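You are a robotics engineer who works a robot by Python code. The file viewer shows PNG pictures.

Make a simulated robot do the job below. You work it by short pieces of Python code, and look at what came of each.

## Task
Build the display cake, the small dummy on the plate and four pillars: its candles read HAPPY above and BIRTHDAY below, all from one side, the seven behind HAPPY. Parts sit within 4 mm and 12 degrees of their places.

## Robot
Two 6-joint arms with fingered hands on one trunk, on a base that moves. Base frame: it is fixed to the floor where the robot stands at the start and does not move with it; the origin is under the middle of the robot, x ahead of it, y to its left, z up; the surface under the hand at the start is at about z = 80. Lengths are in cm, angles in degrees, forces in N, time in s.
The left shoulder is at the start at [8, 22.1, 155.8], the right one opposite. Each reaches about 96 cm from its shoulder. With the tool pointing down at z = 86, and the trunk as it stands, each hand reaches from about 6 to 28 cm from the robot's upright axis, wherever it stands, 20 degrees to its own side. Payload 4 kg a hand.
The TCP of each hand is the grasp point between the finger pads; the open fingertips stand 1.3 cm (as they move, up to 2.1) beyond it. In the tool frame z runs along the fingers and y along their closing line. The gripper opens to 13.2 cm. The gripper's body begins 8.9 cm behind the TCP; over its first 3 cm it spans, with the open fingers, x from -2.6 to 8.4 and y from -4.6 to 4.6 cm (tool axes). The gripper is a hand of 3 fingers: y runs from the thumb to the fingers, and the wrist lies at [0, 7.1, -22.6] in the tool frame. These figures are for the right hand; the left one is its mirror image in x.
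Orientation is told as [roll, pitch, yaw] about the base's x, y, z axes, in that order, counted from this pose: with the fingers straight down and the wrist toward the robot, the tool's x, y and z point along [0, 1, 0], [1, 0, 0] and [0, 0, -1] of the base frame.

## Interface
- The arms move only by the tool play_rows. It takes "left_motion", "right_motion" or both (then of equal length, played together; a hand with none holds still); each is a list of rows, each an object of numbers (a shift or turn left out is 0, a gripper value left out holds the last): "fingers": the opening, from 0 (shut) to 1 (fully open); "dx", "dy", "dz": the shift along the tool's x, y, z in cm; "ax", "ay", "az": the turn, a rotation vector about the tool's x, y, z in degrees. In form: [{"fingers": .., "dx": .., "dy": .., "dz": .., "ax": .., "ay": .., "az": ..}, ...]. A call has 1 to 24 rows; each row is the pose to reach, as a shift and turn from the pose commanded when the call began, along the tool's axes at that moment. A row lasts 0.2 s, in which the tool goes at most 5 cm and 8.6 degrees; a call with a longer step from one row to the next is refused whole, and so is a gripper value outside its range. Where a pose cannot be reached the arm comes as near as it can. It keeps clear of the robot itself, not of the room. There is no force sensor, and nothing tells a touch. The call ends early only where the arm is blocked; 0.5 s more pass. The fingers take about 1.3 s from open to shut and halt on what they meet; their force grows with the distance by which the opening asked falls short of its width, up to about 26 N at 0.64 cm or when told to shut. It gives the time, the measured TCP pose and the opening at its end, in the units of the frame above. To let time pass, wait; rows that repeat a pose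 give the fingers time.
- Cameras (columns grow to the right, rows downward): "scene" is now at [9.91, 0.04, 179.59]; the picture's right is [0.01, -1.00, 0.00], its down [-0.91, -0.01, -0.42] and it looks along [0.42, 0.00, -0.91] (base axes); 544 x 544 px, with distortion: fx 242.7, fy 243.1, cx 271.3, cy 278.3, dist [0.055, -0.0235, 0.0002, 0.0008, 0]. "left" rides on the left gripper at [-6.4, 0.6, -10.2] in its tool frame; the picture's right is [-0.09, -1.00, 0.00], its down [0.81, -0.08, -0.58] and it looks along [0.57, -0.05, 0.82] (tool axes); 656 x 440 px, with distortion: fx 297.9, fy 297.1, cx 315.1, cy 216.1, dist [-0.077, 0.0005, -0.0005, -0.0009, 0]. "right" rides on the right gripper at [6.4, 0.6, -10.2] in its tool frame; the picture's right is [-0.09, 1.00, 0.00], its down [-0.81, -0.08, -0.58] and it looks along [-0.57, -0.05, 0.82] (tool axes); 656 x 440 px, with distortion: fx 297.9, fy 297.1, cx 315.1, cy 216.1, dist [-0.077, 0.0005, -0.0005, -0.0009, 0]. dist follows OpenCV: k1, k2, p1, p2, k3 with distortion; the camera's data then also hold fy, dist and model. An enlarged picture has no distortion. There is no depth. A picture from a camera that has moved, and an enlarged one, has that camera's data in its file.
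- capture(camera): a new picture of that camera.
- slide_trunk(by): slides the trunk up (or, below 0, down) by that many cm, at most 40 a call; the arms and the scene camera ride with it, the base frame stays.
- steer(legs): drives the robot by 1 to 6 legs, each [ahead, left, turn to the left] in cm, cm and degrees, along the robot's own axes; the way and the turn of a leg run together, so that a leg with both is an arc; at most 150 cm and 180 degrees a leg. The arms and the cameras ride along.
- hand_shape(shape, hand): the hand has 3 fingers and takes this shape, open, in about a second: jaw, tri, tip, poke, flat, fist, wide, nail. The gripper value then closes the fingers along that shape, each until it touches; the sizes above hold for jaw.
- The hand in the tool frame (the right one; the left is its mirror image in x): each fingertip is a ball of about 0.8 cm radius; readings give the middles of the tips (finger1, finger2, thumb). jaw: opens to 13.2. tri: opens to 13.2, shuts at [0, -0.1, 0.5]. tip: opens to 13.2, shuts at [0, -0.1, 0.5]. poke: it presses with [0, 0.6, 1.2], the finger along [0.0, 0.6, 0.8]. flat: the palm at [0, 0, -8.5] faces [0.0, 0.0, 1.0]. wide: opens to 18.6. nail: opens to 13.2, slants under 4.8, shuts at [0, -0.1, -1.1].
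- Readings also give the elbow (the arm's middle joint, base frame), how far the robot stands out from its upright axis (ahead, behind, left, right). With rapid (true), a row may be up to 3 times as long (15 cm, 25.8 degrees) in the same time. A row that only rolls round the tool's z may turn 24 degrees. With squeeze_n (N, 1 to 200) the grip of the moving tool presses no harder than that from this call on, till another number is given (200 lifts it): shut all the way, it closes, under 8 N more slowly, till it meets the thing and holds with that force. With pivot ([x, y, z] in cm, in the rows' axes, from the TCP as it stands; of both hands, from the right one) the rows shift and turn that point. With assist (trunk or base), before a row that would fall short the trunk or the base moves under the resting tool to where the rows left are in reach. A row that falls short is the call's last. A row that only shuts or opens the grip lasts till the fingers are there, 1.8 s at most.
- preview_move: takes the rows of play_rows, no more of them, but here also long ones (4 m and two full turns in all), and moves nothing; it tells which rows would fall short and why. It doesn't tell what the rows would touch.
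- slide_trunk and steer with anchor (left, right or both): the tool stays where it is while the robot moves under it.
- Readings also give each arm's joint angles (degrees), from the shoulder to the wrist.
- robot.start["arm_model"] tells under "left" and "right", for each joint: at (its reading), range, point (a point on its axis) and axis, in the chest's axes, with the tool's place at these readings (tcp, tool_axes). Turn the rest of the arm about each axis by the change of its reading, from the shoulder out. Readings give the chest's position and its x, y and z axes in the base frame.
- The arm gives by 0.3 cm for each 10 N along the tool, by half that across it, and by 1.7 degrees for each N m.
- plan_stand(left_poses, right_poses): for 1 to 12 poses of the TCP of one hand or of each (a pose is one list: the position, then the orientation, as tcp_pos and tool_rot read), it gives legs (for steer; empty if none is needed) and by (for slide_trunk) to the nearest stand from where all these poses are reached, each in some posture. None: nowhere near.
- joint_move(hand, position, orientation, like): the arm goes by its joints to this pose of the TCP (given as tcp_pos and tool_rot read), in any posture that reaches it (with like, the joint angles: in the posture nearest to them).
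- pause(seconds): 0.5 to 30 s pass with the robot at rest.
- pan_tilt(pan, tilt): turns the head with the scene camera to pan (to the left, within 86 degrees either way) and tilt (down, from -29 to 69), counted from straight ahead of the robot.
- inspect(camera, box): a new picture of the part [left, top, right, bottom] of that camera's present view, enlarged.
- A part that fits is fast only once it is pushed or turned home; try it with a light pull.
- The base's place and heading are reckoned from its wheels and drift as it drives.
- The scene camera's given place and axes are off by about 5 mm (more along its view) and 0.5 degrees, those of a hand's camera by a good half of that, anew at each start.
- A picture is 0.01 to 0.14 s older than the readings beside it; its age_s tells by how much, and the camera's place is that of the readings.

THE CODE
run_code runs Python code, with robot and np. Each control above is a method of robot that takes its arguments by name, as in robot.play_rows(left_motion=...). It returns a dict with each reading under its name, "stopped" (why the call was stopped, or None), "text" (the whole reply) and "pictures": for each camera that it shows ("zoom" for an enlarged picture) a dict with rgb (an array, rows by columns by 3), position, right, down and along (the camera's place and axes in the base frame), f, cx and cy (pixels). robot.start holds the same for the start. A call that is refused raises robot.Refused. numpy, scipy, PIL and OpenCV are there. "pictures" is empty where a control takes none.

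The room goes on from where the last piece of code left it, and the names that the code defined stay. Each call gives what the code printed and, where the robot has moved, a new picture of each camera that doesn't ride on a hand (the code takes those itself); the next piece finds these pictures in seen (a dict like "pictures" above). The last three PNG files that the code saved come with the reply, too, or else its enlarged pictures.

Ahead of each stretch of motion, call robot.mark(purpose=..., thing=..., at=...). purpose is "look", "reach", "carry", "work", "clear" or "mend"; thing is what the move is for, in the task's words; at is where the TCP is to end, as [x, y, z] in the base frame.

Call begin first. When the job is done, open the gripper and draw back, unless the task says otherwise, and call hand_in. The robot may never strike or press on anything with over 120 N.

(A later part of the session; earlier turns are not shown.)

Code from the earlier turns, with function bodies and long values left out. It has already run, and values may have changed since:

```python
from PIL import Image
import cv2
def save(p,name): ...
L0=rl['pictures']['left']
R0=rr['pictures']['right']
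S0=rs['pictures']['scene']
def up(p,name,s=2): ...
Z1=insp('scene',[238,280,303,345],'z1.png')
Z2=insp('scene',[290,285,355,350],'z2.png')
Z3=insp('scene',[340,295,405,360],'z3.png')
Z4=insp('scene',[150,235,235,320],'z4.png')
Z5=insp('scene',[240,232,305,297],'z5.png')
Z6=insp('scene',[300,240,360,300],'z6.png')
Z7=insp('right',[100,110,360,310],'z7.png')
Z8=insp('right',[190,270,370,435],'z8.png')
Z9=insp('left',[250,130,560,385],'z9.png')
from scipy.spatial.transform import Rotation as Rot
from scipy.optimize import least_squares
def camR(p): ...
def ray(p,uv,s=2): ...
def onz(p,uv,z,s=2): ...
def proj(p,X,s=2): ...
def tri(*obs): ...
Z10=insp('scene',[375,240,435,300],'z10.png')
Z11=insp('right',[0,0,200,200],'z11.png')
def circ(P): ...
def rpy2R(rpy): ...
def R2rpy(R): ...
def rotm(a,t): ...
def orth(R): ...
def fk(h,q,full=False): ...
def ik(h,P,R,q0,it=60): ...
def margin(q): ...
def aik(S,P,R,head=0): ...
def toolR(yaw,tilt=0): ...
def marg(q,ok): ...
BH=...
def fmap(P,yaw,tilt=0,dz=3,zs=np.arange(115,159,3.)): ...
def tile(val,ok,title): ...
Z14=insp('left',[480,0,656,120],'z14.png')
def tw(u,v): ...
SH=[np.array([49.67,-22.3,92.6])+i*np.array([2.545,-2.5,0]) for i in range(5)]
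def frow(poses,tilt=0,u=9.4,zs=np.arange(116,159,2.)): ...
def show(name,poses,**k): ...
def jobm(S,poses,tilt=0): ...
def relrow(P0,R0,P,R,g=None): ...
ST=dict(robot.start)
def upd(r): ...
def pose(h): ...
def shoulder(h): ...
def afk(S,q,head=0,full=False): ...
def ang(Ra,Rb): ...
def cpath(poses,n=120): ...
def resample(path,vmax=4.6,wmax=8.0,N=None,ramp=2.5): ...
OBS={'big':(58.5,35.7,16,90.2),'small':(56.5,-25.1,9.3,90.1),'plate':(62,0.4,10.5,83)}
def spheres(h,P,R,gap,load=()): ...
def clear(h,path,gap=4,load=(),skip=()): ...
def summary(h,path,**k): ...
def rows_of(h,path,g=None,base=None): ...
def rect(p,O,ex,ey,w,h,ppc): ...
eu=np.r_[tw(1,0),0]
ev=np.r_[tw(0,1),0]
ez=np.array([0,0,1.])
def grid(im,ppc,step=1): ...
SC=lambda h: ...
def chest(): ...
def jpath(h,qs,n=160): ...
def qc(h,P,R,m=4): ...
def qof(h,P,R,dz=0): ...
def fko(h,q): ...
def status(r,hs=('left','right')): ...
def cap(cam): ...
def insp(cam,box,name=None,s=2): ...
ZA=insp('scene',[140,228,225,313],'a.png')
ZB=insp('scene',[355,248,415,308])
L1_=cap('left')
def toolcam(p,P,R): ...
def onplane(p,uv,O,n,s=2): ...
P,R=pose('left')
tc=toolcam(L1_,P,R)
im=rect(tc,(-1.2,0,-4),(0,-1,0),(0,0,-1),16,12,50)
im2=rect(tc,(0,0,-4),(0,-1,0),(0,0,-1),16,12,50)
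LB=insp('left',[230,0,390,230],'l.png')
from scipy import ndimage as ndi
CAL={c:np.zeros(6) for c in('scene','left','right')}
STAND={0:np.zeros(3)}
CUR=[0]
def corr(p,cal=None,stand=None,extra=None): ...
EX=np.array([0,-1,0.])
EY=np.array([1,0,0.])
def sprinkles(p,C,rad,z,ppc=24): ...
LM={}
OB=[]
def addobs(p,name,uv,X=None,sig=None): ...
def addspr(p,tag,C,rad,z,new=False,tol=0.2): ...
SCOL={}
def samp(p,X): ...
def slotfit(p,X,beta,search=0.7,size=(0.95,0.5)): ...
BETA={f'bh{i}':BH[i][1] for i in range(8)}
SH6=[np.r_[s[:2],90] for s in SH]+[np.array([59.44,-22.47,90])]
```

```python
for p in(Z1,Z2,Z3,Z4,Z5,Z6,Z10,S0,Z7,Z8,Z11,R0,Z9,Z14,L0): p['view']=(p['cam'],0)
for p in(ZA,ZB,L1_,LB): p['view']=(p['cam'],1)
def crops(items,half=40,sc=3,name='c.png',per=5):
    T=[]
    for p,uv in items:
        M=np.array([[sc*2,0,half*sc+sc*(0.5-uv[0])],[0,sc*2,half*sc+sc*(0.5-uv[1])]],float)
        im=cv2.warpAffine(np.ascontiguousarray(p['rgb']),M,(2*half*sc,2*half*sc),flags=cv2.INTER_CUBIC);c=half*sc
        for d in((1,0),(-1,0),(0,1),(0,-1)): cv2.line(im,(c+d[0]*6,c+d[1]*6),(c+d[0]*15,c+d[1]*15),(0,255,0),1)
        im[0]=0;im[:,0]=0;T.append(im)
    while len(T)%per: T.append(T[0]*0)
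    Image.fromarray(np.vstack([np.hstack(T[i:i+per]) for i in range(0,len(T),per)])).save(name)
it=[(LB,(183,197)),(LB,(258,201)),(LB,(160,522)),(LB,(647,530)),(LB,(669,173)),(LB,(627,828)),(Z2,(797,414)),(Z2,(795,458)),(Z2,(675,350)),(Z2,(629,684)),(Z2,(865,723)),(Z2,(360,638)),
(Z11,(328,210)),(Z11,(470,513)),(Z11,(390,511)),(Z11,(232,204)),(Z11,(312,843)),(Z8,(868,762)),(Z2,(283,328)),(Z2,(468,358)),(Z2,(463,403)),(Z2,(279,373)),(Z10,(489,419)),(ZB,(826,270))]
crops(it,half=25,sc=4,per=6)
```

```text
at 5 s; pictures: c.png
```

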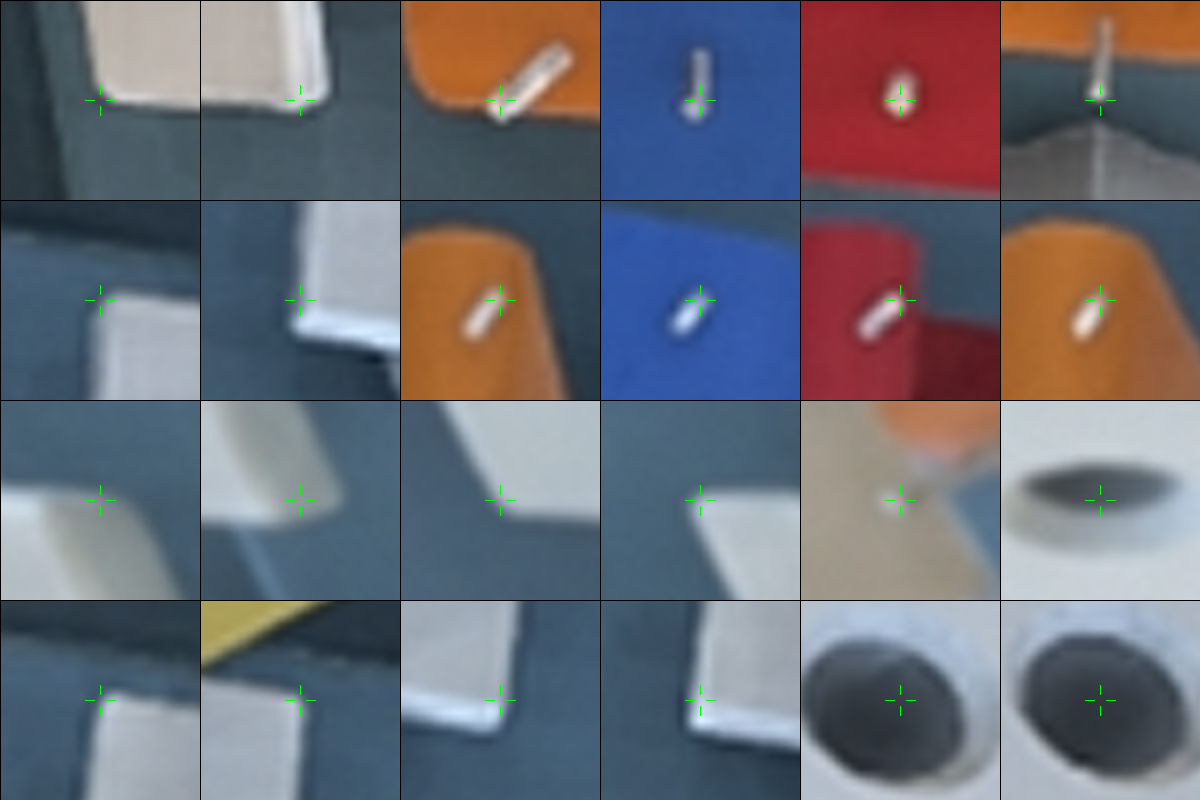

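```python
from scipy.sparse import lil_matrix
def addtri(name,*obs):
    X=tri(*[(corr(p),u) for p,u in obs])[0] if len(obs)>1 else None
    for p,u in obs: addobs(p,name,u,X,sig=0.0005 if p['cam']=='scene' else 0.0015)
addtri('p1b',(LB,(183,197.5)),(Z2,(797,412.5)));addtri('p1f',(LB,(255,203)),(Z2,(794.5,461)))
addtri('wA2',(LB,(160,524)),(Z2,(674.5,349.5)),(Z11,(310,843)));addtri('wB',(LB,(645.5,532)),(Z2,(629,684)))
addtri('wH1',(LB,(669,174)),(Z2,(864.5,723)));addtri('wA1',(LB,(626.5,826)),(Z2,(360,638)))
for k,(a_,b_) in enumerate([((314,207),(284,326.5)),((460,519),(469,357)),((391,514),(464,405)),((229,202),(278,374))]): addtri(f'p7{k}',(Z11,a_),(Z2,b_))
addtri('pil3',(Z8,(868,764)),(Z10,(489,419)),(ZB,(826.5,269)));addtri('pil0',(Z8,(362,578)),(ZB,(494,622)));addtri('pil1',(Z8,(901,597)),(ZB,(487,221)));addtri('pil2',(Z8,(486,764)),(ZB,(867,606)))
addtri('peg0',(Z9,(290,356)),(Z4,(640,135)),(ZA,(763,222)));addtri('peg1',(Z9,(705,440)),(Z4,(547,409)),(ZA,(669,495)));addtri('peg2',(Z9,(545,681)),(ZA,(362,447)));addtri('peg3',(Z9,(208,630)),(ZA,(468,179)))
def bundle(verbose=True):
    cnt={}
    for o in OB: cnt.setdefault(o[1],set()).add(o[0]['view'])
    names=[n for n in LM if len(cnt.get(n,()))>1];ni={n:i for i,n in enumerate(names)};ob=[o for o in OB if o[1] in ni]
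    pics=[];[pics.append(o[0]) for o in ob if not any(o[0] is p for p in pics)]
    views=sorted({p['view'] for p in pics});cams=list(CAL);stands=[s for s in STAND if s!=0]
    G=[]
    for p in pics:
        oo=[o for o in ob if o[0] is p];d=np.array([ray(p,o[2])[1] for o in oo])@camR(p)
        G.append((p,np.array([ni[o[1]] for o in oo]),d,np.array([o[3] for o in oo])))
    n0=18;n1=n0+6*len(views);n2=n1+3*len(stands);tags=['big','small'];n3=n2+len(tags)
    x0=np.r_[np.concatenate([CAL[c] for c in cams]),np.concatenate([VIEW.get(v,np.zeros(6)) for v in views]),np.concatenate([STAND[s] for s in stands]+[[]]),90.1,88.5,np.concatenate([LM[n] for n in names])]
    pl=[(ni[n],k) for n in names for k,t in enumerate(tags) if n.startswith(t+'#')];pli=np.array([a for a,b in pl]);plk=np.array([b for a,b in pl])
    def f(x):
        Xs=x[n3:].reshape(-1,3);out=[]
        for p,idx,d,sg in G:
            c=cams.index(p['cam']);v=views.index(p['view']);s=p.get('stand',0)
            q=corr(p,x[6*c:6*c+6],np.zeros(3) if s==0 else x[n1+3*stands.index(s):][:3],x[n0+6*v:n0+6*v+6])
            e=(Xs[idx]-q['position'])@camR(q);e/=np.linalg.norm(e,axis=1,keepdims=True);out.append((np.cross(e,d)/sg[:,None]).ravel())
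        out.append(x[:18]/np.r_[.5,.5,.8,.5,.5,.5,[.3,.3,.45,.3,.3,.3]*2]);out.append(x[n0:n1]/np.tile([.03]*3+[.06]*3,len(views)));out.append(x[n1:n2]/3)
        out.append((Xs[pli,2]-x[n2+plk])/0.04);return np.concatenate(out)
    m=len(f(x0));Sp=lil_matrix((m,len(x0)));r0=0
    for p,idx,d,sg in G:
        c=cams.index(p['cam']);v=views.index(p['view']);s=p.get('stand',0);k=3*len(idx)
        Sp[r0:r0+k,6*c:6*c+6]=1;Sp[r0:r0+k,n0+6*v:n0+6*v+6]=1
        if s: j=n1+3*stands.index(s);Sp[r0:r0+k,j:j+3]=1
        for a,i in enumerate(idx): Sp[r0+3*a:r0+3*a+3,n3+3*i:n3+3*i+3]=1
        r0+=k
    nobs=r0
    for i in range(n2): Sp[r0+i,i]=1
    r0+=n2
    for a,(i,k) in enumerate(pl): Sp[r0+a,n3+3*i+2]=1;Sp[r0+a,n2+k]=1
    from scipy.optimize._numdiff import approx_derivative,group_columns
    Sp=Sp.tocsr();grp=group_columns(Sp);x=x0
    for it in range(8):
        r=f(x);w=np.ones(m);w[:nobs]=np.repeat(1/np.sqrt(1+(r[:nobs].reshape(-1,3)**2).sum(1)/6),3)
        Jm=approx_derivative(f,x,method='2-point',abs_step=1e-4,sparsity=(Sp,grp)).multiply(w[:,None]).tocsr();H=(Jm.T@Jm).toarray()+1e-3*np.eye(len(x))
        x=x-np.linalg.solve(H,Jm.T@(w*r))
    sd=np.sqrt(np.diag(np.linalg.inv(H)));r=f(x)
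    for i,c in enumerate(cams):
        CAL[c]=x[6*i:6*i+6]
        if verbose: print(c,CAL[c],'+-',sd[6*i:6*i+6])
    for i,v in enumerate(views): VIEW[v]=x[n0+6*i:n0+6*i+6]
    for i,s in enumerate(stands): STAND[s]=x[n1+3*i:n1+3*i+3]
    for n in names: LM[n]=x[n3+3*ni[n]:][:3]
    r0=0;txt=[]
    for p,idx,d,sg in G:
        e=np.linalg.norm(r[r0:r0+3*len(idx)].reshape(-1,3),axis=1);r0+=3*len(idx);txt.append(f"{p['view']}:{len(idx)}/{np.median(e):.1f}/{e.max():.1f}")
    if verbose: print('tops',x[n2:n3],'stands',{s:STAND[s] for s in stands});print(' '.join(txt))
VIEW={}
bundle()
for n in LM:
    if '#' not in n: print(n,LM[n])
print(VIEW)
```

```text
scene [ 0.02 -0.39  1.   -0.51 -0.05 -0.31] +- [0.31 0.29 0.26 0.14 0.16 0.09]
left [ 0.22  0.2  -0.13  0.32  0.14  0.  ] +- [0.2  0.23 0.24 0.12 0.11 0.13]
right [0.06 0.07 0.36 0.12 0.   0.07] +- [0.21 0.23 0.25 0.2  0.23 0.16]
tops [89.8  87.89] stands {}
('scene', 1):130/0.1/0.9 ('scene', 0):64/0.1/0.9 ('left', 0):33/0.3/7.9 ('left', 0):66/0.2/15.4 ('right', 0):15/0.7/1.2 ('scene', 0):18/0.2/0.5 ('right', 0):13/0.7/1.0 ('left', 1):5/0.2/0.2 ('left', 1):6/0.2/0.4 ('scene', 0):10/0.3/0.7 ('right', 0):5/0.1/0.3 ('right', 0):4/0.4/0.5 ('scene', 0):1/1.2/1.2 ('scene', 1):4/0.4/1.2
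bh0 [55.25 48.29 91.47]
bh1 [51.27 46.65 91.46]
bh2 [48.06 43.78 91.46]
bh3 [46.19 40.21 91.  ]
bh4 [45.78 36.23 90.28]
bh5 [46.53 31.92 90.33]
bh6 [48.19 27.76 91.49]
bh7 [51.44 24.93 91.5 ]
sh0 [ 49.58 -22.62  89.56]
sh1 [ 52.16 -25.13  89.57]
sh2 [ 54.72 -27.64  89.59]
sh3 [ 57.29 -29.8   90.  ]
sh4 [ 59.83 -32.29  90.  ]
sh5 [ 59.44 -22.48  90.  ]
p1b [ 40.   -26.39  84.48]
p1f [ 38.81 -26.22  84.46]
wA2 [ 39.98 -22.4   89.17]
wB [ 32.61 -21.1   87.56]
wH1 [ 31.76 -26.28  87.68]
wA1 [ 33.58 -15.09  87.56]
p70 [ 41.98 -14.17  84.51]
p71 [ 41.23 -18.59  84.61]
p72 [ 40.04 -18.4   84.57]
p73 [ 40.78 -13.99  84.53]
pil3 [ 57.87 -52.1   90.97]
pil0 [ 49.23 -43.13  90.9 ]
pil1 [ 59.07 -44.68  90.95]
pil2 [ 49.66 -51.22  90.98]
peg0 [64.14 29.71 92.84]
peg1 [54.33 31.39 92.73]
peg2 [55.91 41.22 92.7 ]
peg3 [65.73 39.56 92.78]
{('left', 0): array([-0.  ,  0.  ,  0.  ,  0.02,  0.01, -0.01]), ('left', 1): array([ 0.  ,  0.  , -0.  , -0.01, -0.  ,  0.01]), ('right', 0): array([0., 0., 0., 0., 0., 0.]), ('scene', 0): array([ 0.01,  0.  ,  0.  , -0.01, -0.  ,  0.  ]), ('scene', 1): array([-0.01, -0.  , -0.  ,  0.  , -0.  , -0.01])}
at 5 s; pictures: none, as the robot has not moved
```

```python
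def frame(X,beta):
    b=np.radians(beta);return np.array(X,float),np.array([[np.sin(b),-np.cos(b),0],[np.cos(b),np.sin(b),0],[0,0,1]]).T   # x to the letter's right, y to its back, z up; origin: holder top
def box_edges(w,t,z0,z1):
    c=[(-w/2,-t/2),(w/2,-t/2),(w/2,t/2),(-w/2,t/2)];E=[]
    for i in range(4):
        a,b=c[i],c[(i+1)%4];E+=[((*a,z0),(*b,z0)),((*a,z1),(*b,z1)),((*a,z0),(*a,z1))]
    return E
def overlay(p,items,name='o.png',s=2,crop=None,raw=False):
    im=cv2.resize(np.asarray(p['rgb']),None,fx=s,fy=s,interpolation=cv2.INTER_CUBIC);q=p if raw else corr(p)
    for (X,R),E,col in items:
        for a,b in E:
            uv=proj(q,np.array([X+R@np.array(a),X+R@np.array(b)]),s)*16
            cv2.line(im,tuple(int(v) for v in uv[0]),tuple(int(v) for v in uv[1]),col,1,cv2.LINE_AA,4)
    if crop: im=im[crop[1]:crop[3],crop[0]:crop[2]]
    if name: Image.fromarray(im).save(name)
    return im
CM=box_edges(2.8,1.2,0,0.3)+[((-1.4,-.6,4.3),(-1.4,.6,4.3)),((-1.4,-.6,4.3),(0.3,-.6,4.3)),((-1.4,.6,4.3),(0.3,.6,4.3))]
p7=np.mean([LM[f'p7{k}'] for k in range(4)],0);p1=(LM['p1b']+LM['p1f'])/2
print('7 centre',p7,'A2',LM['wA2'],'dir',np.degrees(np.arctan2(*(LM['p70']+LM['p73']-LM['p1b']-LM['p1f'])[:2])))
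for n,u in [('T',(163.5,541)),('Y1',(643,623))]: print(n,onz(corr(Z1),u,87.56))
print('I',onz(corr(Z1),(223,218),89.17))
X,uv,sz=slotfit(Z3,np.r_[tw(42.9,-34.3),84.25],-9.7,0.9);print('empty',X,sz);EMPTY=X
d=onz(corr(Z1),(223,218),89.17)-X;print(np.linalg.norm(d[:2])/8,np.degrees(np.arctan2(d[0],d[1])))
XB=np.r_[32.53,-21.24,82.64]
a=overlay(LB,[(frame(XB,-9.7),CM,(255,255,0)),(frame(XB+6.24*ev,-9.7),CM,(255,255,0)),(frame(XB-6.24*ev,-9.7),CM,(255,255,0)),(frame(XB+7.3*eu+1.6*ez,-9.7),CM,(255,255,0))],crop=(100,0,800,888))
```

```text
7 centre [ 41.01 -16.29  84.56] A2 [ 39.98 -22.4   89.17] dir 9.182295506987897
T [37.56  9.33 87.56]
Y1 [35.74 -1.8  87.56]
I [44.97  8.16 89.17]
empty [ 37.   -40.75  84.25] (np.float64(0.84), np.float64(0.45))
6.19391938947114 9.253706417146597
at 5 s; pictures: o.png
```

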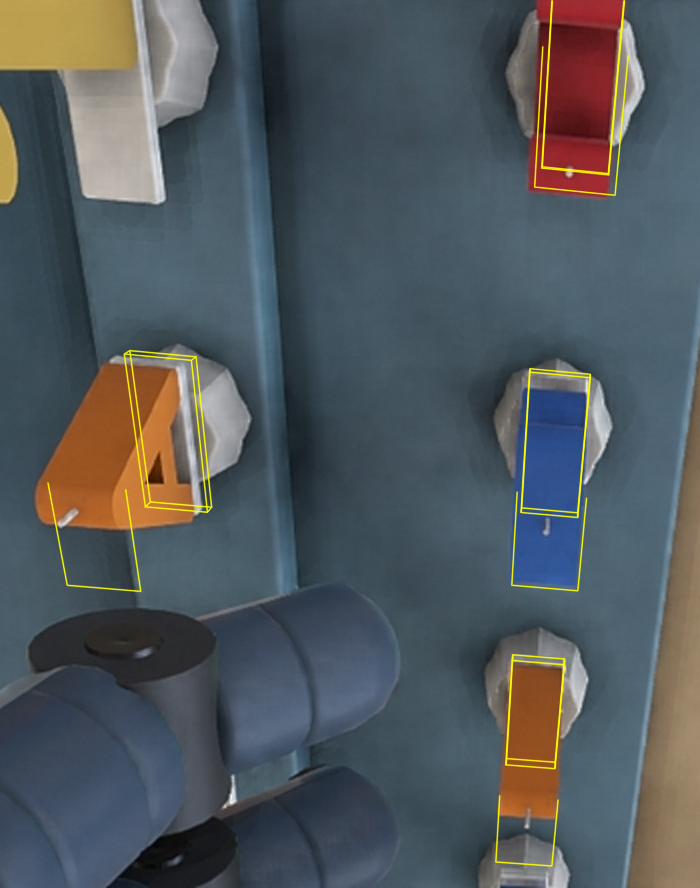

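```python
RB_=-9.25
ru=np.array([np.cos(np.radians(RB_)),np.sin(np.radians(RB_)),0]);rv=np.array([-ru[1],ru[0],0])
RACK={}
for i,n in enumerate('T P1 Y1 E A1 B H1 D P2 R'.split()): RACK[n]=np.array([37.57,9.36,82.64])-6.2*i*rv
for i,n in enumerate('I N4 Y2 N S7 A2 N1 H2'.split()): RACK[n]=np.array([44.98,8.17,84.25])-6.2*i*rv
for n,X in RACK.items(): OBS[n]=(X[0],X[1],*((2.2,X[2]+7.5) if n in('N4','S7','N1') else (1.4,X[2]+4.9)))
def spheres(h,P,R,gap,load=()):
    m=1 if h=='right' else -1;y=gap/2+0.8;k=4.2+gap*0.22;d=2.9+gap*0.35
    L=[((1.2,y,.5),.85),((-1.2,y,.5),.85),((0,-y,.4),.85),((1.2,k,-4.4),1.0),((-1.2,k,-4.4),1.0),((0,-k,-4.3),1.1),((1.2,d,-1.1),.9),((-1.2,d,-1.1),.9),((0,0,-12),4.6),((6.8*m,.6,-10.8),2),((0,7.1,-22.6),6)]+list(load)
    return [(P+R@np.array(c),r) for c,r in L]
def play(h,path,g=None,**k):
    gs=list(g) if isinstance(g,(list,np.ndarray)) else [g]*len(path)
    for i in range(0,len(path),24):
        r=upd(robot.play_rows(**{h+'_motion':rows_of(h,path[i:i+24],gs[i:i+24])},**k))
        if r.get('stopped') or any('short' in x for x in r): print(r['text']);break
    status(r,(h,));P,R=pose(h);print('   error (base)',P-path[-1][0],Rot.from_matrix(R@path[-1][1].T).as_rotvec(degrees=True));return r
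def line(h,P,R,v=4.6,w=8): return resample(cpath([pose(h),(np.array(P,float),R)],40),v,w,ramp=2)
GB=RACK['B']+0.1*rv+[0,0,2.3+0.45]
robot.mark(purpose='reach',thing='candle B',at=GB.round(1).tolist())
r=upd(robot.slide_trunk(by=-4.5));status(r)
pa=resample(cpath([pose('left'),(GB+[0,0,4],toolR(RB_)),(GB,toolR(RB_))]),2.0,ramp=2);summary('left',pa,gap=2.6,skip=('B',))
r=play('left',pa,0.2)
LG=insp('left',[210,100,430,300],'l.png')
```

```text
left [32.16, -21.07, 91.16] [0.2, -0.2, -10.1] gap 3.95 [[-1.17, 2.79, 0.48], [1.18, 2.79, 0.54], [0.02, -2.88, 0.39]] [-55.0, 26.3, 0.0, 60.6, 29.7, -114.3, 50.7]
right [35.75, -65.97, 109.56] [-0.1, -0.1, 69.9] gap 3.94 [[1.2, 2.63, 0.54], [-1.17, 2.74, 0.51], [-0.04, -2.91, 0.29]] [51.2, 20.2, 0.0, 101.8, -33.6, -97.1, -132.8]
t 6.2 chest [0.28, -0.3, 151.33] [-0.07, -0.11, 0.2]
left 5 rows; clearance [2.7, 1.8, 1.6, 1.0, 0.7] min (0.7, 'A2', 4) joint margin 3.0
left [32.78, -21.2, 85.28] [0.0, 0.2, -9.2] gap 2.66 [[-1.22, 2.16, 0.45], [1.21, 2.08, 0.52], [-0.01, -2.19, 0.34]] [-54.5, 30.8, 0.0, 43.2, 28.0, -102.9, 44.4]
t 7.7 chest [0.33, -0.35, 151.33] [-0.07, -0.11, 0.2]
   error (base) [ 0.18 -0.06 -0.11] [0.03 0.2  0.05]
at 8 s; pictures: scene, l.png
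```

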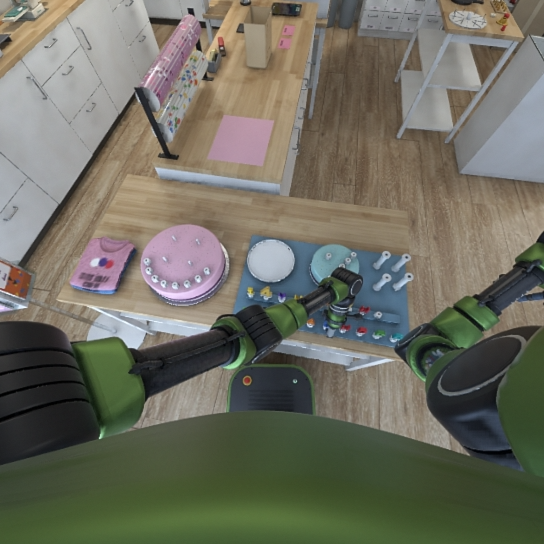

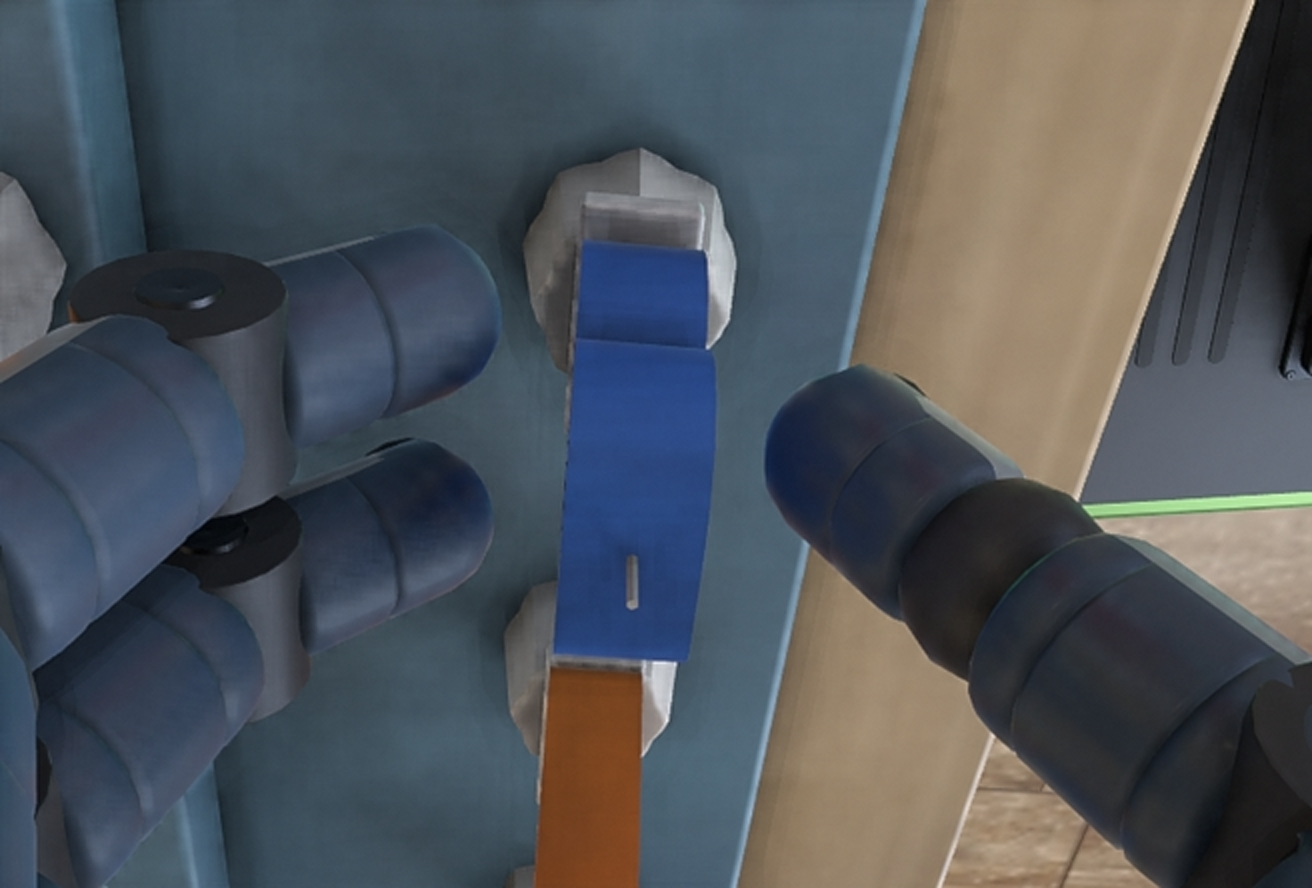

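```python
VN=[2]
def newview(): VN[0]+=1
def tag(p): p['view']=(p['cam'],VN[0]);p['stand']=CUR[0];return p
_insp=insp;_cap=cap
def insp(*a,**k): return tag(_insp(*a,**k))
def cap(c): return tag(_cap(c))
_upd=upd
def upd(r): newview();return _upd(r)
tag(LG)
P,R=pose('left');tc=toolcam(LG,P,R);print(tc['position'],tc['along'])
addobs(LG,'wB',(631,604),sig=0.0015);bundle()
print(LM['wB'])
def ballE(c,r=0.8): return [((c[0],c[1]-.1,c[2]),(c[0],c[1]+.1,c[2])),((c[0]-.1,c[1],c[2]),(c[0]+.1,c[1],c[2]))]
def circE(q,C,r):
    d=C-q['position'];d/=np.linalg.norm(d);a=np.cross(d,[1,0,0]);a/=np.linalg.norm(a);b=np.cross(d,a);t=np.linspace(0,2*np.pi,33);pts=[C+r*(a*np.cos(x)+b*np.sin(x)) for x in t];return list(zip(pts[:-1],pts[1:]))
I3=(np.zeros(3),np.eye(3))
tipsE=sum([circE(corr(LG),P+R@np.array(t),0.8) for t in ST['left_fingertips']],[])
a=overlay(LG,[(frame(RACK['B'],RB_),CM,(255,255,0)),(I3,tipsE,(0,255,0))],crop=(250,100,1000,750))
print('B in tool',R.T@(RACK['B']-P))
```

```text
[ -6.35   0.66 -10.06] [ 0.57 -0.06  0.82]
scene [ 0.02 -0.39  1.   -0.5  -0.05 -0.31] +- [0.3  0.29 0.25 0.14 0.15 0.09]
left [ 0.22  0.2  -0.13  0.32  0.14 -0.01] +- [0.2  0.23 0.24 0.11 0.1  0.12]
right [0.06 0.06 0.36 0.12 0.01 0.07] +- [0.21 0.23 0.25 0.2  0.22 0.15]
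tops [89.8 87.9] stands {}
('scene', 1):130/0.1/0.9 ('scene', 0):64/0.1/0.9 ('left', 0):33/0.3/7.9 ('left', 0):66/0.2/15.4 ('right', 0):15/0.7/1.2 ('scene', 0):18/0.2/0.5 ('right', 0):13/0.7/1.0 ('left', 1):5/0.2/0.2 ('left', 1):6/0.2/0.4 ('scene', 0):10/0.2/0.7 ('right', 0):5/0.1/0.3 ('right', 0):4/0.4/0.5 ('scene', 0):1/1.2/1.2 ('scene', 1):4/0.4/1.2 ('left', 2):1/0.0/0.0
[ 32.62 -21.1   87.56]
B in tool [-0.07 -0.18  2.64]
at 8 s; pictures: o.png
```

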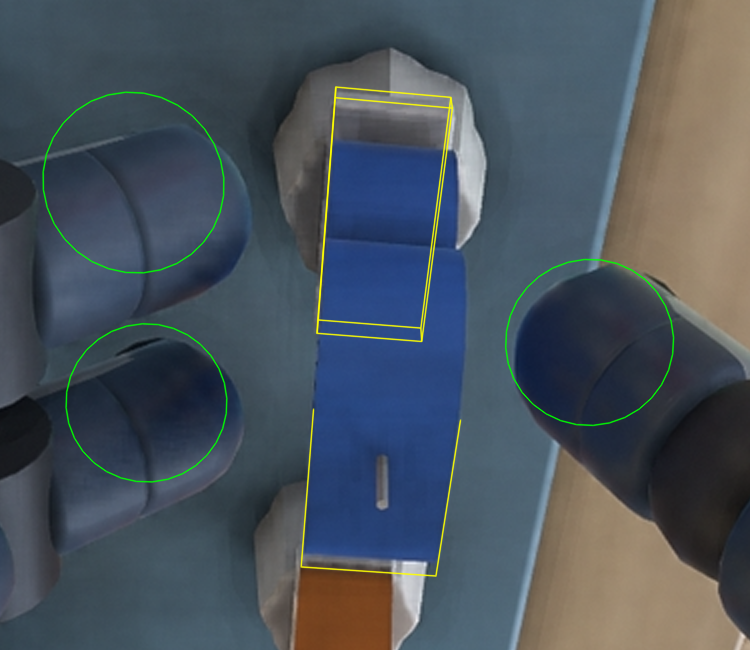

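```python
r=robot.capture(camera='left');print(r.keys(),r['text'])
for p,(P,R) in ((r['pictures']['left'],pose('left')),(L0,(np.array(robot.start['left_tcp_pos']),rpy2R(robot.start['left_tool_rot']))),(R0,(np.array(robot.start['right_tcp_pos']),rpy2R(robot.start['right_tool_rot']))),(robot.capture(camera='right')['pictures']['right'],pose('right'))):
    t=toolcam(p,P,R);print(np.array([t[k] for k in('position','right','down','along')]).round(4).tolist())
r=robot.preview_move(left_motion=[{'dz':0}]);print(r['text'])
P,R=pose('left');print([P+R@np.array(t) for t in ST['left_fingertips']])
```

```text
dict_keys(['stopped', 'text', 'taken', 'pictures']) taken
[[-6.3507, 0.6592, -10.0624], [-0.0929, -0.9957, -0.0021], [0.8153, -0.0748, -0.5742], [0.5715, -0.0551, 0.8188]]
[[-6.3374, 0.7125, -9.9902], [-0.0922, -0.9958, 0.0003], [0.8131, -0.0755, -0.5772], [0.5748, -0.053, 0.8166]]
[[6.4416, 0.5113, -10.0613], [-0.0934, 0.9956, 0.002], [-0.8151, -0.0753, -0.5745], [-0.5718, -0.0553, 0.8185]]
[[6.6882, 0.5348, -10.2708], [-0.0919, 0.9957, -0.0009], [-0.8163, -0.0759, -0.5726], [-0.5702, -0.0518, 0.8198]]
every row is in reach
left fingertips at the last pose, as now bent (base frame): [[34.6, -22.7, 84.8], [34.9, -20.3, 84.8], [30.5, -20.8, 84.9]]
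[array([ 34.72, -22.75,  84.82]), array([ 35.02, -20.34,  84.75]), array([ 30.62, -20.86,  84.95])]
at 8 s; pictures: scene
```

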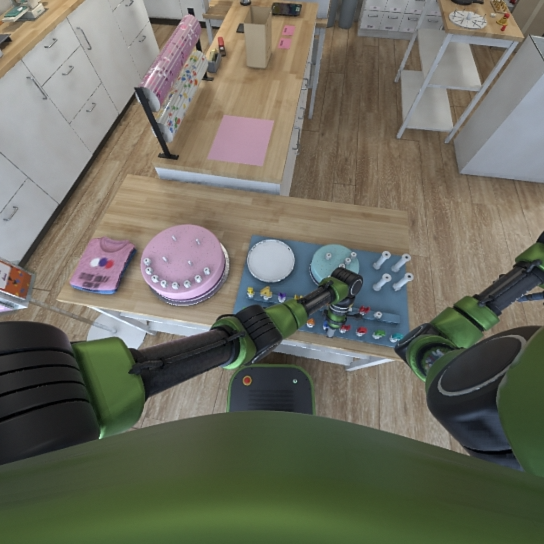

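```python
MNT={}
for h,m in(('left',-1),('right',1)):
    MNT[h]=(np.array([6.42*m,0.62,-10.16]),orth(np.array([[-0.0926,0.9957*m,0],[-0.815*m,-0.0754,-0.5746],[-0.572*m,-0.0535,0.8185]]).T))
def toolof(p):
    t,M=MNT[p['cam']];R=orth(camR(p))@M.T;return np.array(p['position'])-R@t,R
PC={};MS=[]
def rawpose(h): return np.array(ST[h+'_tcp_pos'],float),rpy2R(ST[h+'_tool_rot'])
def pose(h):
    if PC.get(h,(None,))[0]!=VN[0]:
        p=cap(h);PC[h]=(VN[0],toolof(p),p);P,R=rawpose(h);Pc,Rc=PC[h][1];MS.append(np.r_[Rc.T@(P-Pc)*([1,1,1] if h=='right' else [-1,1,1]),Rot.from_matrix(Rc.T@R).as_rotvec(degrees=True)])
    return PC[h][1][0].copy(),PC[h][1][1].copy()
P,R=pose('left');print(P,R2rpy(R),P-GB,'B in tool',R.T@(RACK['B']-P))
robot.mark(purpose='reach',thing='candle B',at=GB.round(1).tolist())
r=upd(robot.play_rows(left_motion=[{'fingers':0.0}],squeeze_n=15));status(r,('left',))
P2,R2=pose('left');print(P2-P,R2rpy(R2))
LG2=insp('left',[210,100,430,300]);
a=overlay(LG2,[(frame(RACK['B'],RB_),CM,(255,255,0))],crop=(250,100,1000,750))
```

```text
[ 32.81 -21.14  85.18] [-0.04  0.31 -9.18] [ 0.2  -0.   -0.21] B in tool [-0.13 -0.19  2.54]
left [32.79, -21.18, 85.25] [0.0, 0.1, -9.2] gap 0.9 [[-1.23, 1.32, 0.49], [1.16, 1.29, 0.44], [0.03, -1.07, 0.36]] [-54.5, 30.7, 0.0, 43.3, 28.0, -102.9, 44.4]
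t 9.1 chest [0.33, -0.34, 151.33] [-0.07, -0.11, 0.2]
[-0.    0.03 -0.03] [-0.04  0.25 -9.17]
at 9 s; pictures: scene, o.png
```

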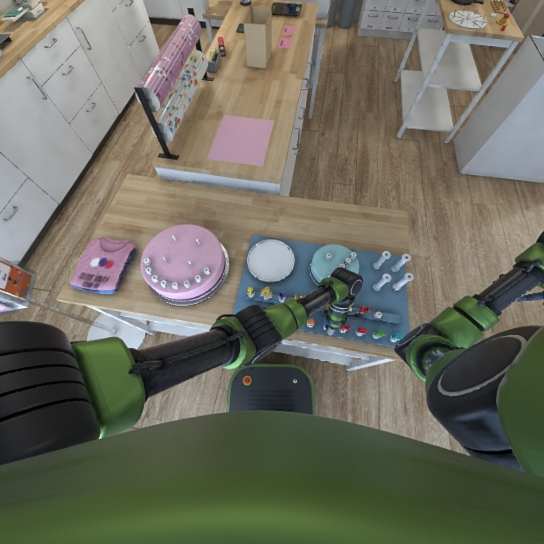

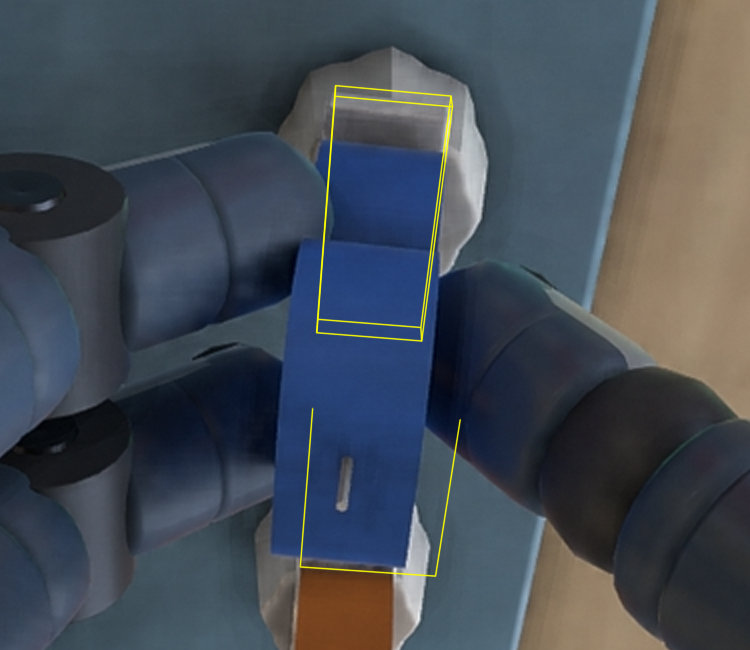

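```python
robot.mark(purpose='carry',thing='candle B',at=[55.3,48.3,99])
P,R=pose('left');r=play('left',line('left',P+[0,0,6.0],R,v=2.0))
def zoomat(cam,X,half,name=None,s=2):
    p=cap(cam);u,v=proj(corr(p),X,1);H,W=p['rgb'].shape[:2];hx=half*(W/H if cam!='scene' else 1)
    u=np.clip(u,hx,W-hx);v=np.clip(v,half,H-half)
    return insp(cam,[u-hx,v-half,u+hx,v+half],name,s)
P,R=pose('left');print(P,R2rpy(R))
SB=zoomat('scene',P-[0,0,3],20,'s.png',1)
LH=insp('left',[210,80,430,280],'l.png')
```

```text
left [32.53, -21.21, 91.47] [0.0, 0.1, -9.2] gap 0.89 [[-1.23, 1.32, 0.49], [1.16, 1.29, 0.44], [0.03, -1.07, 0.36]] [-54.5, 26.7, 0.0, 60.5, 30.2, -114.4, 51.2]
t 10.8 chest [0.31, -0.32, 151.33] [-0.07, -0.11, 0.2]
   error (base) [-0.15  0.01  0.29] [ 0.02 -0.11  0.03]
[ 32.66 -21.1   91.44] [-0.    0.15 -9.14]
at 11 s; pictures: scene, s.png, l.png
```

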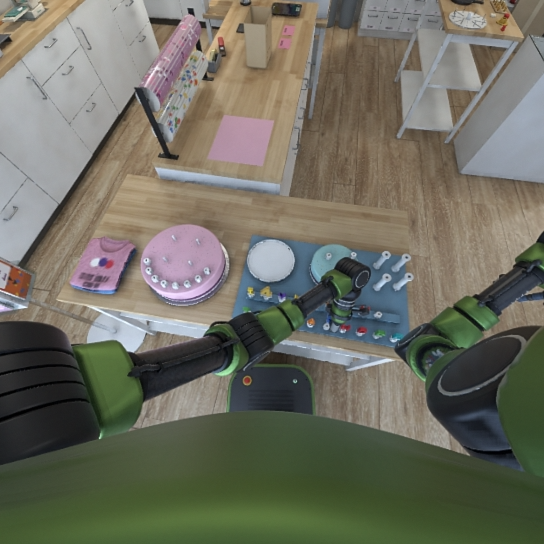

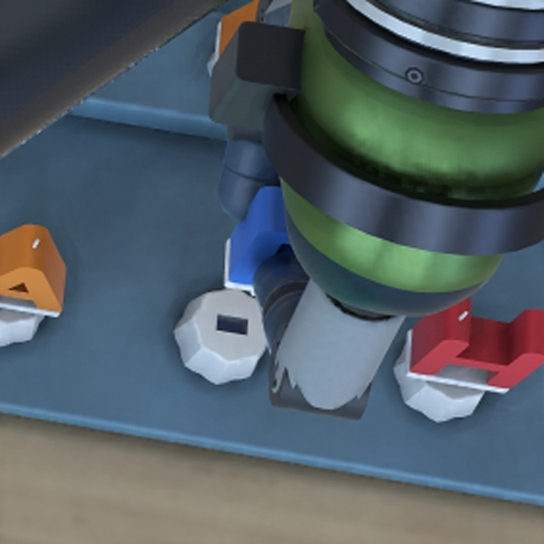

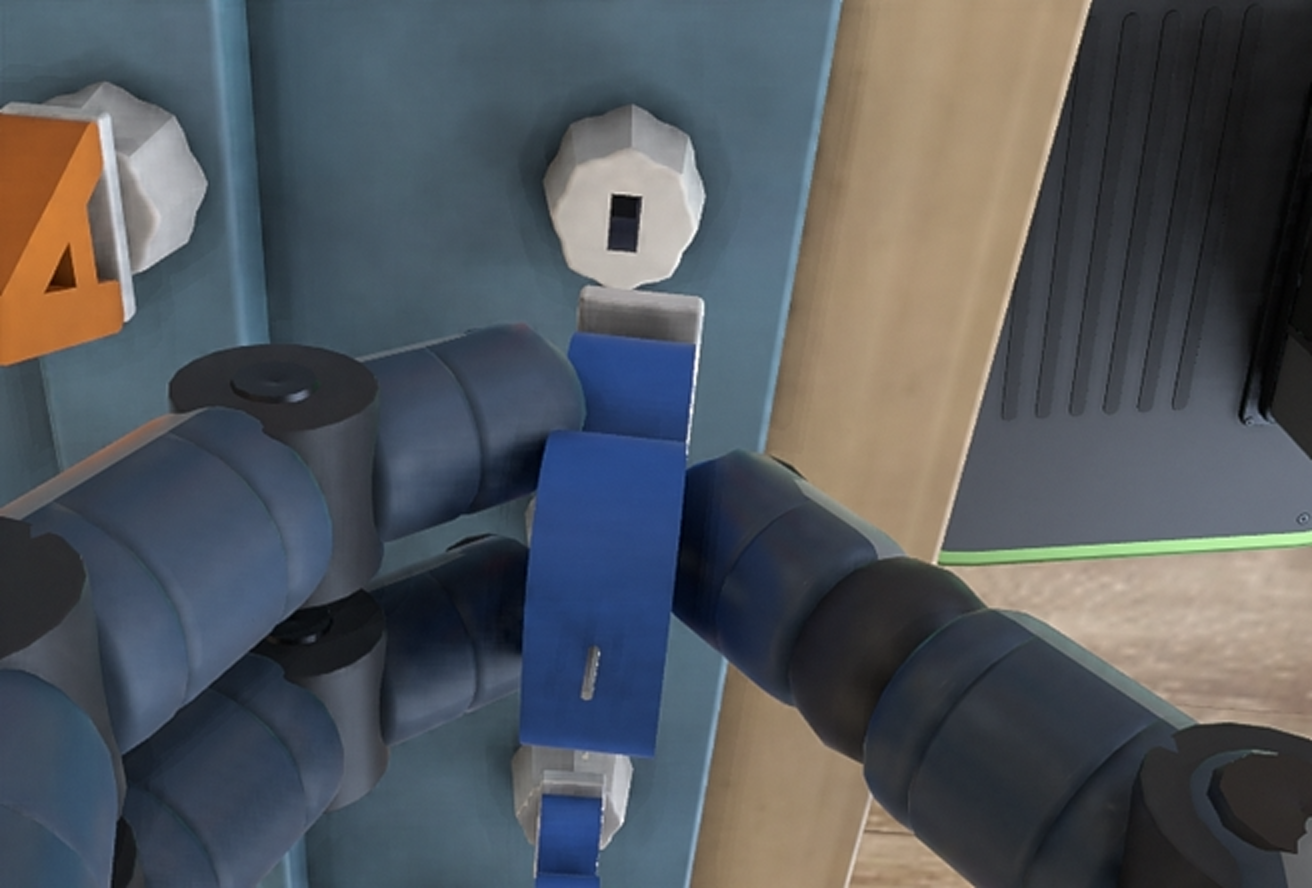

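```python
mir=lambda h:h+[(-x,z) for x,z in h[::-1]]
OUT=dict(B=[(-1.4,0),(0.3,0),(1.0,0.3),(1.4,1.1),(1.15,1.85),(0.95,2.05),(1.2,2.9),(0.95,3.65),(0.2,4.0),(-1.25,4.0),(-1.4,3.85)],
D=[(-1.4,0),(0,0),(1.0,0.6),(1.4,2.0),(1.0,3.4),(0,4.0),(-1.25,4),(-1.4,3.85)],
P=[(-1.4,0),(-0.7,0),(-0.7,1.3),(0.3,1.3),(1.1,1.75),(1.4,2.65),(1.1,3.55),(0.2,4.0),(-1.25,4),(-1.4,3.85)],
R=[(-1.4,0),(1.4,0),(1.4,0.2),(0.6,1.55),(1.15,2.0),(1.35,2.75),(1.05,3.6),(0.2,4),(-1.25,4),(-1.4,3.85)],
H=mir([(1.4,0),(1.4,3.85),(1.25,4),(0.85,4),(0.7,3.85),(0.7,2.35)]),A=mir([(1.4,0),(1.38,0.3),(0.33,3.8),(0.1,4)]),
Y=mir([(.35,0),(.35,1.8),(1.4,3.55),(1.3,3.95),(0.85,3.95),(0.01,2.55)]),T=mir([(.35,0),(.35,3.3),(1.3,3.3),(1.4,3.65),(1.3,4)]),I=mir([(.93,0),(.93,.7),(.35,.7),(.35,3.3),(.85,3.3),(.93,3.65),(.85,4)]))
PW=dict.fromkeys(OUT,1.4)
def visible_outline(L,c2,step=0.12):
    poly=np.array(OUT[L],float)+[0,0.3];n=len(poly);segs=[(poly[i],poly[(i+1)%n]) for i in range(n)];pts=[]
    cand=[(a+(b-a)*t,0) for a,b in segs for t in (np.arange(max(1,int(np.linalg.norm(b-a)/step)))+.5)/max(1,int(np.linalg.norm(b-a)/step))]
    sg=np.sign(c2[0]);cand+=[(np.array([sg*x,0.301]),1) for x in np.arange(0.3,PW[L]-0.08,step)]+[(np.array([sg*PW[L]*1.001,z]),1) for z in(0.12,0.2)]
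    cr=lambda u,v:u[0]*v[1]-u[1]*v[0]
    for p,k in cand:
        d=c2-p;ok=p[1]>0.302 or k==1
        for a,b in segs:
            den=cr(d,b-a)
            if abs(den)<1e-9: continue
            t=cr(a-p,b-a)/den;s=cr(a-p,d)/den
            if t>1e-4 and 0<=s<=1: ok=False
        if ok: pts.append((p[0],p[1],k))
    return np.array(pts)
def sampc(p,uv):
    im=p['rgb'];return np.stack([ndi.map_coordinates(im[...,c].astype(float),[uv[...,1].ravel(),uv[...,0].ravel()],order=1).reshape(uv.shape[:-1]) for c in range(3)],-1)
def dpose(F,x,piv=(0,0,2.3)):
    X,R=F;R2=R@Rot.from_rotvec(np.radians(x[3:])).as_matrix();piv=np.array(piv);return X+R@piv-R2@piv+R@x[:3],R2
def fitcandle(p,L,F0,rng=(0.4,0.2,0.1),prior=(0.15,0.3,0.08,4,1.0,4),manual=(),show='o.png',F1=None):
    q=corr(p);x=np.zeros(6);c=F0[1].T@(q['position']-F0[0]);V=visible_outline(L,c[[0,2]]);sg=np.sign(c[0])
    if F1 is not None: x=least_squares(lambda x:np.r_[dpose(F0,x)[0]-F1[0],(dpose(F0,x)[1]-F1[1]).ravel()],x).x
    pj=lambda F,Pm:proj(q,F[0]+np.atleast_2d(Pm)@F[1].T,1).reshape(-1,2)
    for rg in rng:
        F=dpose(F0,x);M=[];t=np.arange(-rg,rg+.001,0.01)
        def edge(P0,dirn,w):
            Pm=P0+t[:,None]*dirn;uv=pj(F,Pm);col=np.log(sampc(q,uv)+12);col=np.c_[col-col.mean(1,keepdims=True),0.45*col.mean(1)]
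            g=np.linalg.norm(np.gradient(ndi.gaussian_filter1d(col,1.3,axis=0),axis=0),axis=1);g*=np.exp(-(t/rg)**2*0.7);k=g.argmax()
            if g[k]<0.008 or k<2 or k>len(t)-3: return
            ww=np.clip(g-0.6*g[k],0,None)*(abs(np.arange(len(t))-k)<5);u=(uv*ww[:,None]).sum(0)/ww.sum();n=uv[-1]-uv[0];sc=np.linalg.norm(n)/(2*rg)
            M.append((P0,u,n/np.linalg.norm(n)/sc,w))
        for a,z,k in V:
            for s_ in(-1,1): edge(np.array([a,0.6*s_,z]),np.array([0,s_,0.]),1)
        for y in np.linspace(-.4,.4,7): edge(np.array([sg*(PW[L]-0.015),y,0.02]),np.array([sg,0,0.]),1)
        Pm=np.array([m[0] for m in M]);U=np.array([m[1] for m in M]);Nn=np.array([m[2] for m in M])
        def f(x):
            F=dpose(F0,x);r=[((pj(F,Pm)-U)*Nn).sum(1)/0.02,x/np.array(prior)]
            for P3,uv in manual: r.append((pj(F,P3)[0]-((np.array(uv)+.5)/2-.5))/0.35)
            return np.concatenate(r)
        def rho(z):
            o=np.array([z,np.ones_like(z),0*z]);n=len(M);o[0,:n]=np.log1p(z[:n]);o[1,:n]=1/(1+z[:n]);o[2,:n]=0;return o
        s=least_squares(f,x,loss=rho);x=s.x
    F=dpose(F0,x);e=f(x)[:len(M)]
    print(f'fit {L}: delta',x,'inliers',int((abs(e)<1.5).sum()),'/',len(M),'tang shift',F0[1].T@(F[0]+F[1]@[0,0,-1.2]-F0[0]-F0[1]@[0,0,-1.2]))
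    if show:
        im=overlay(p,[(F,box_edges(2*PW[L],1.2,0,0.3)+box_edges(.7,.3,-1.2,0),(255,255,0))],None)
        for a,z,k in V:
            for s_ in(-1,1): cv2.circle(im,tuple(int(v) for v in np.round((pj(F,[a,.6*s_,z])[0]+.5)*2-.5)),1,(255,255,0),-1)
        for u,ee in zip(U,e):
            if abs(ee)>1.5: cv2.circle(im,tuple(int(v) for v in np.round((u+.5)*2-.5)),2,(255,0,0),-1)
        cu=(pj(F,[0,0,2.3])[0]*2).astype(int);im=im[max(0,cu[1]-330):cu[1]+330,max(0,cu[0]-200):cu[0]+200];FITIM.append(im)
        Image.fromarray(im).save(show)
    return F
FITIM=[]
def showfits(name='o.png'):
    H=max(i.shape[0] for i in FITIM);Image.fromarray(np.hstack([np.pad(i,((0,H-i.shape[0]),(0,0),(0,0))) for i in FITIM])).save(name);FITIM.clear()
def intool(p,F): P,R=toolof(p);return R.T@(F[0]-P),R.T@F[1]
def fromtool(PR,G): return PR[0]+PR[1]@G[0],PR[1]@G[1]
FB0=fitcandle(LG,'B',frame(RACK['B'],RB_),rng=(0.15,0.08))
G0=intool(LG,FB0);FB1=fitcandle(LH,'B',fromtool(toolof(LH),G0));G1=intool(LH,FB1);print(G0[0],G1[0])
showfits()
for p in(LH,SB):
    X,uv,sz=slotfit(p,RACK['B'],RB_,0.5,size=(0.84,0.44));print(X,uv,sz);addobs(p,'rB',uv,X)
```

```text
fit B: delta [-0.06 -0.01 -0.11 -0.04  0.16  0.29] inliers 95 / 97 tang shift [-0.07 -0.01 -0.11]
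fit B: delta [ 0.01  0.17  0.05 -4.23  0.55  0.29] inliers 80 / 88 tang shift [-0.02 -0.09  0.06]
[-0.06 -0.2   2.65] [-0.05 -0.2   2.59]
[ 32.53 -21.17  82.64] [623.88 223.24] (np.float64(0.85), np.float64(0.45))
[ 32.59 -21.2   82.64] [464.28 649.21] (np.float64(0.85), np.float64(0.45))
at 11 s; pictures: o.png
```

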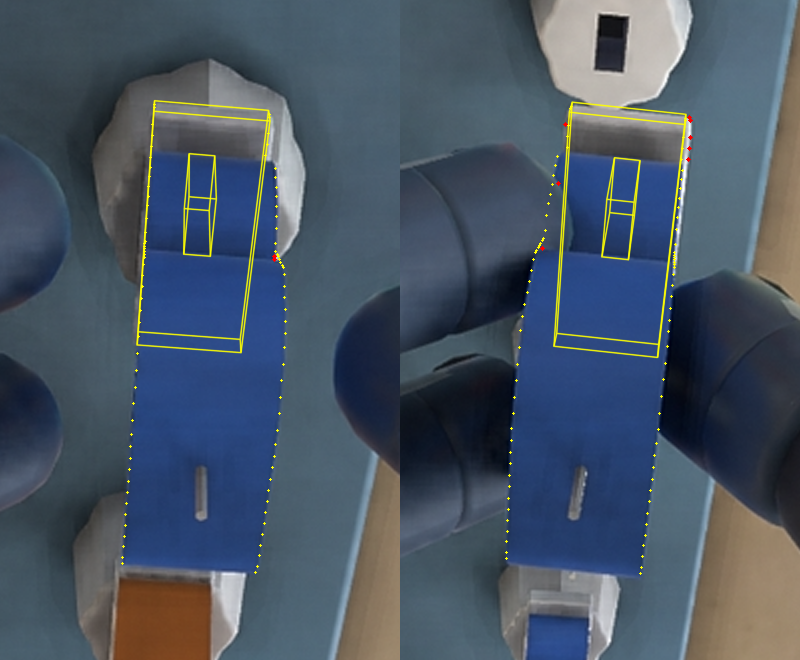

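```python
def bigmodel():
    z=np.mean([LM[f'bh{i}'][2] for i in(0,1,2,6,7)]);H=[]
    for i in range(8):
        vs={o[0]['view'][0] for o in OB if o[1]==f'bh{i}'}
        H.append(LM[f'bh{i}'] if len(vs)>1 else onz(corr(ZA),[o[2] for o in OB if o[1]==f'bh{i}' and o[0] is ZA][0],z))
    c,r,e=circ(H);a=np.unwrap([np.arctan2(*(h[:2]-c)[::-1]) for h in H]);a=np.degrees(a);k=np.polyfit(range(8),a,1)
    print('centre',c,'r',round(r,2),'z',round(z,2),'angles',a,'step',k[0]);return np.array(H),np.polyval(k,range(8))-180,c
bundle(False);HB,BB,CB=bigmodel()
def toolfor(F,G):
    R=F[1]@G[1].T;return F[0]-R@G[0],R
def unmap(F):
    "map frame -> the robot's reckoned frame"
    s=STAND[CUR[0]];Rz=rotm([0,0,1],np.radians(s[2]));pv=np.array([50,0,0.]);return Rz.T@(F[0]-pv-[s[0],s[1],0])+pv,Rz.T@F[1]
CL=[((0,0,3.6),0.7),((1.2,0,2.4),0.6),((-1.2,0,2.4),0.6)]
Pe,Re=toolfor(frame(HB[0]+[0,0,5.8],BB[0]),G1);print(Pe,R2rpy(Re),qof('left',Pe,Re))
P,R=pose('left')
pa=resample(jpath('left',[qof('left',P,R),qc('left',P+[0,3,10],rpy2R([0,-12,-12])),qc('left',(44,18,107),rpy2R([0,-22,-40])),qc('left',Pe+[-2,-5,5],Re),qof('left',Pe,Re)]));summary('left',pa,gap=1,load=CL,skip=('B',))
print(robot.preview_move(left_motion=rows_of('left',pa))['text'])
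```

```text
centre [58.04 35.85] r 12.75 z 91.47 angles [102.63 122.06 141.52 161.07 180.53 199.96 219.38 238.85] step 19.46243493052615
[55.33 48.29 99.86] [ -0.72  -3.97 -77.86] [  23.27   25.     78.22  -34.7   -95.15 -107.18]
left 22 rows; clearance [3.3, 2.7, 3.3, 4.3, 6.7, 9.1, 11.0, 13.3, 14.1, 15.0, 16.7, 17.5, 15.4, 13.3, 12.2, 9.8, 8.9, 8.5, 6.3, 5.7, 4.8, 3.9] min (2.7, 'A2', 11) joint margin 2.0
every row is in reach
left fingertips at the last pose, as now bent (base frame): [[54.4, 46.7, 99.2], [56.8, 47.2, 99.2], [55.1, 49.3, 99.2]]
at 11 s; pictures: scene
```

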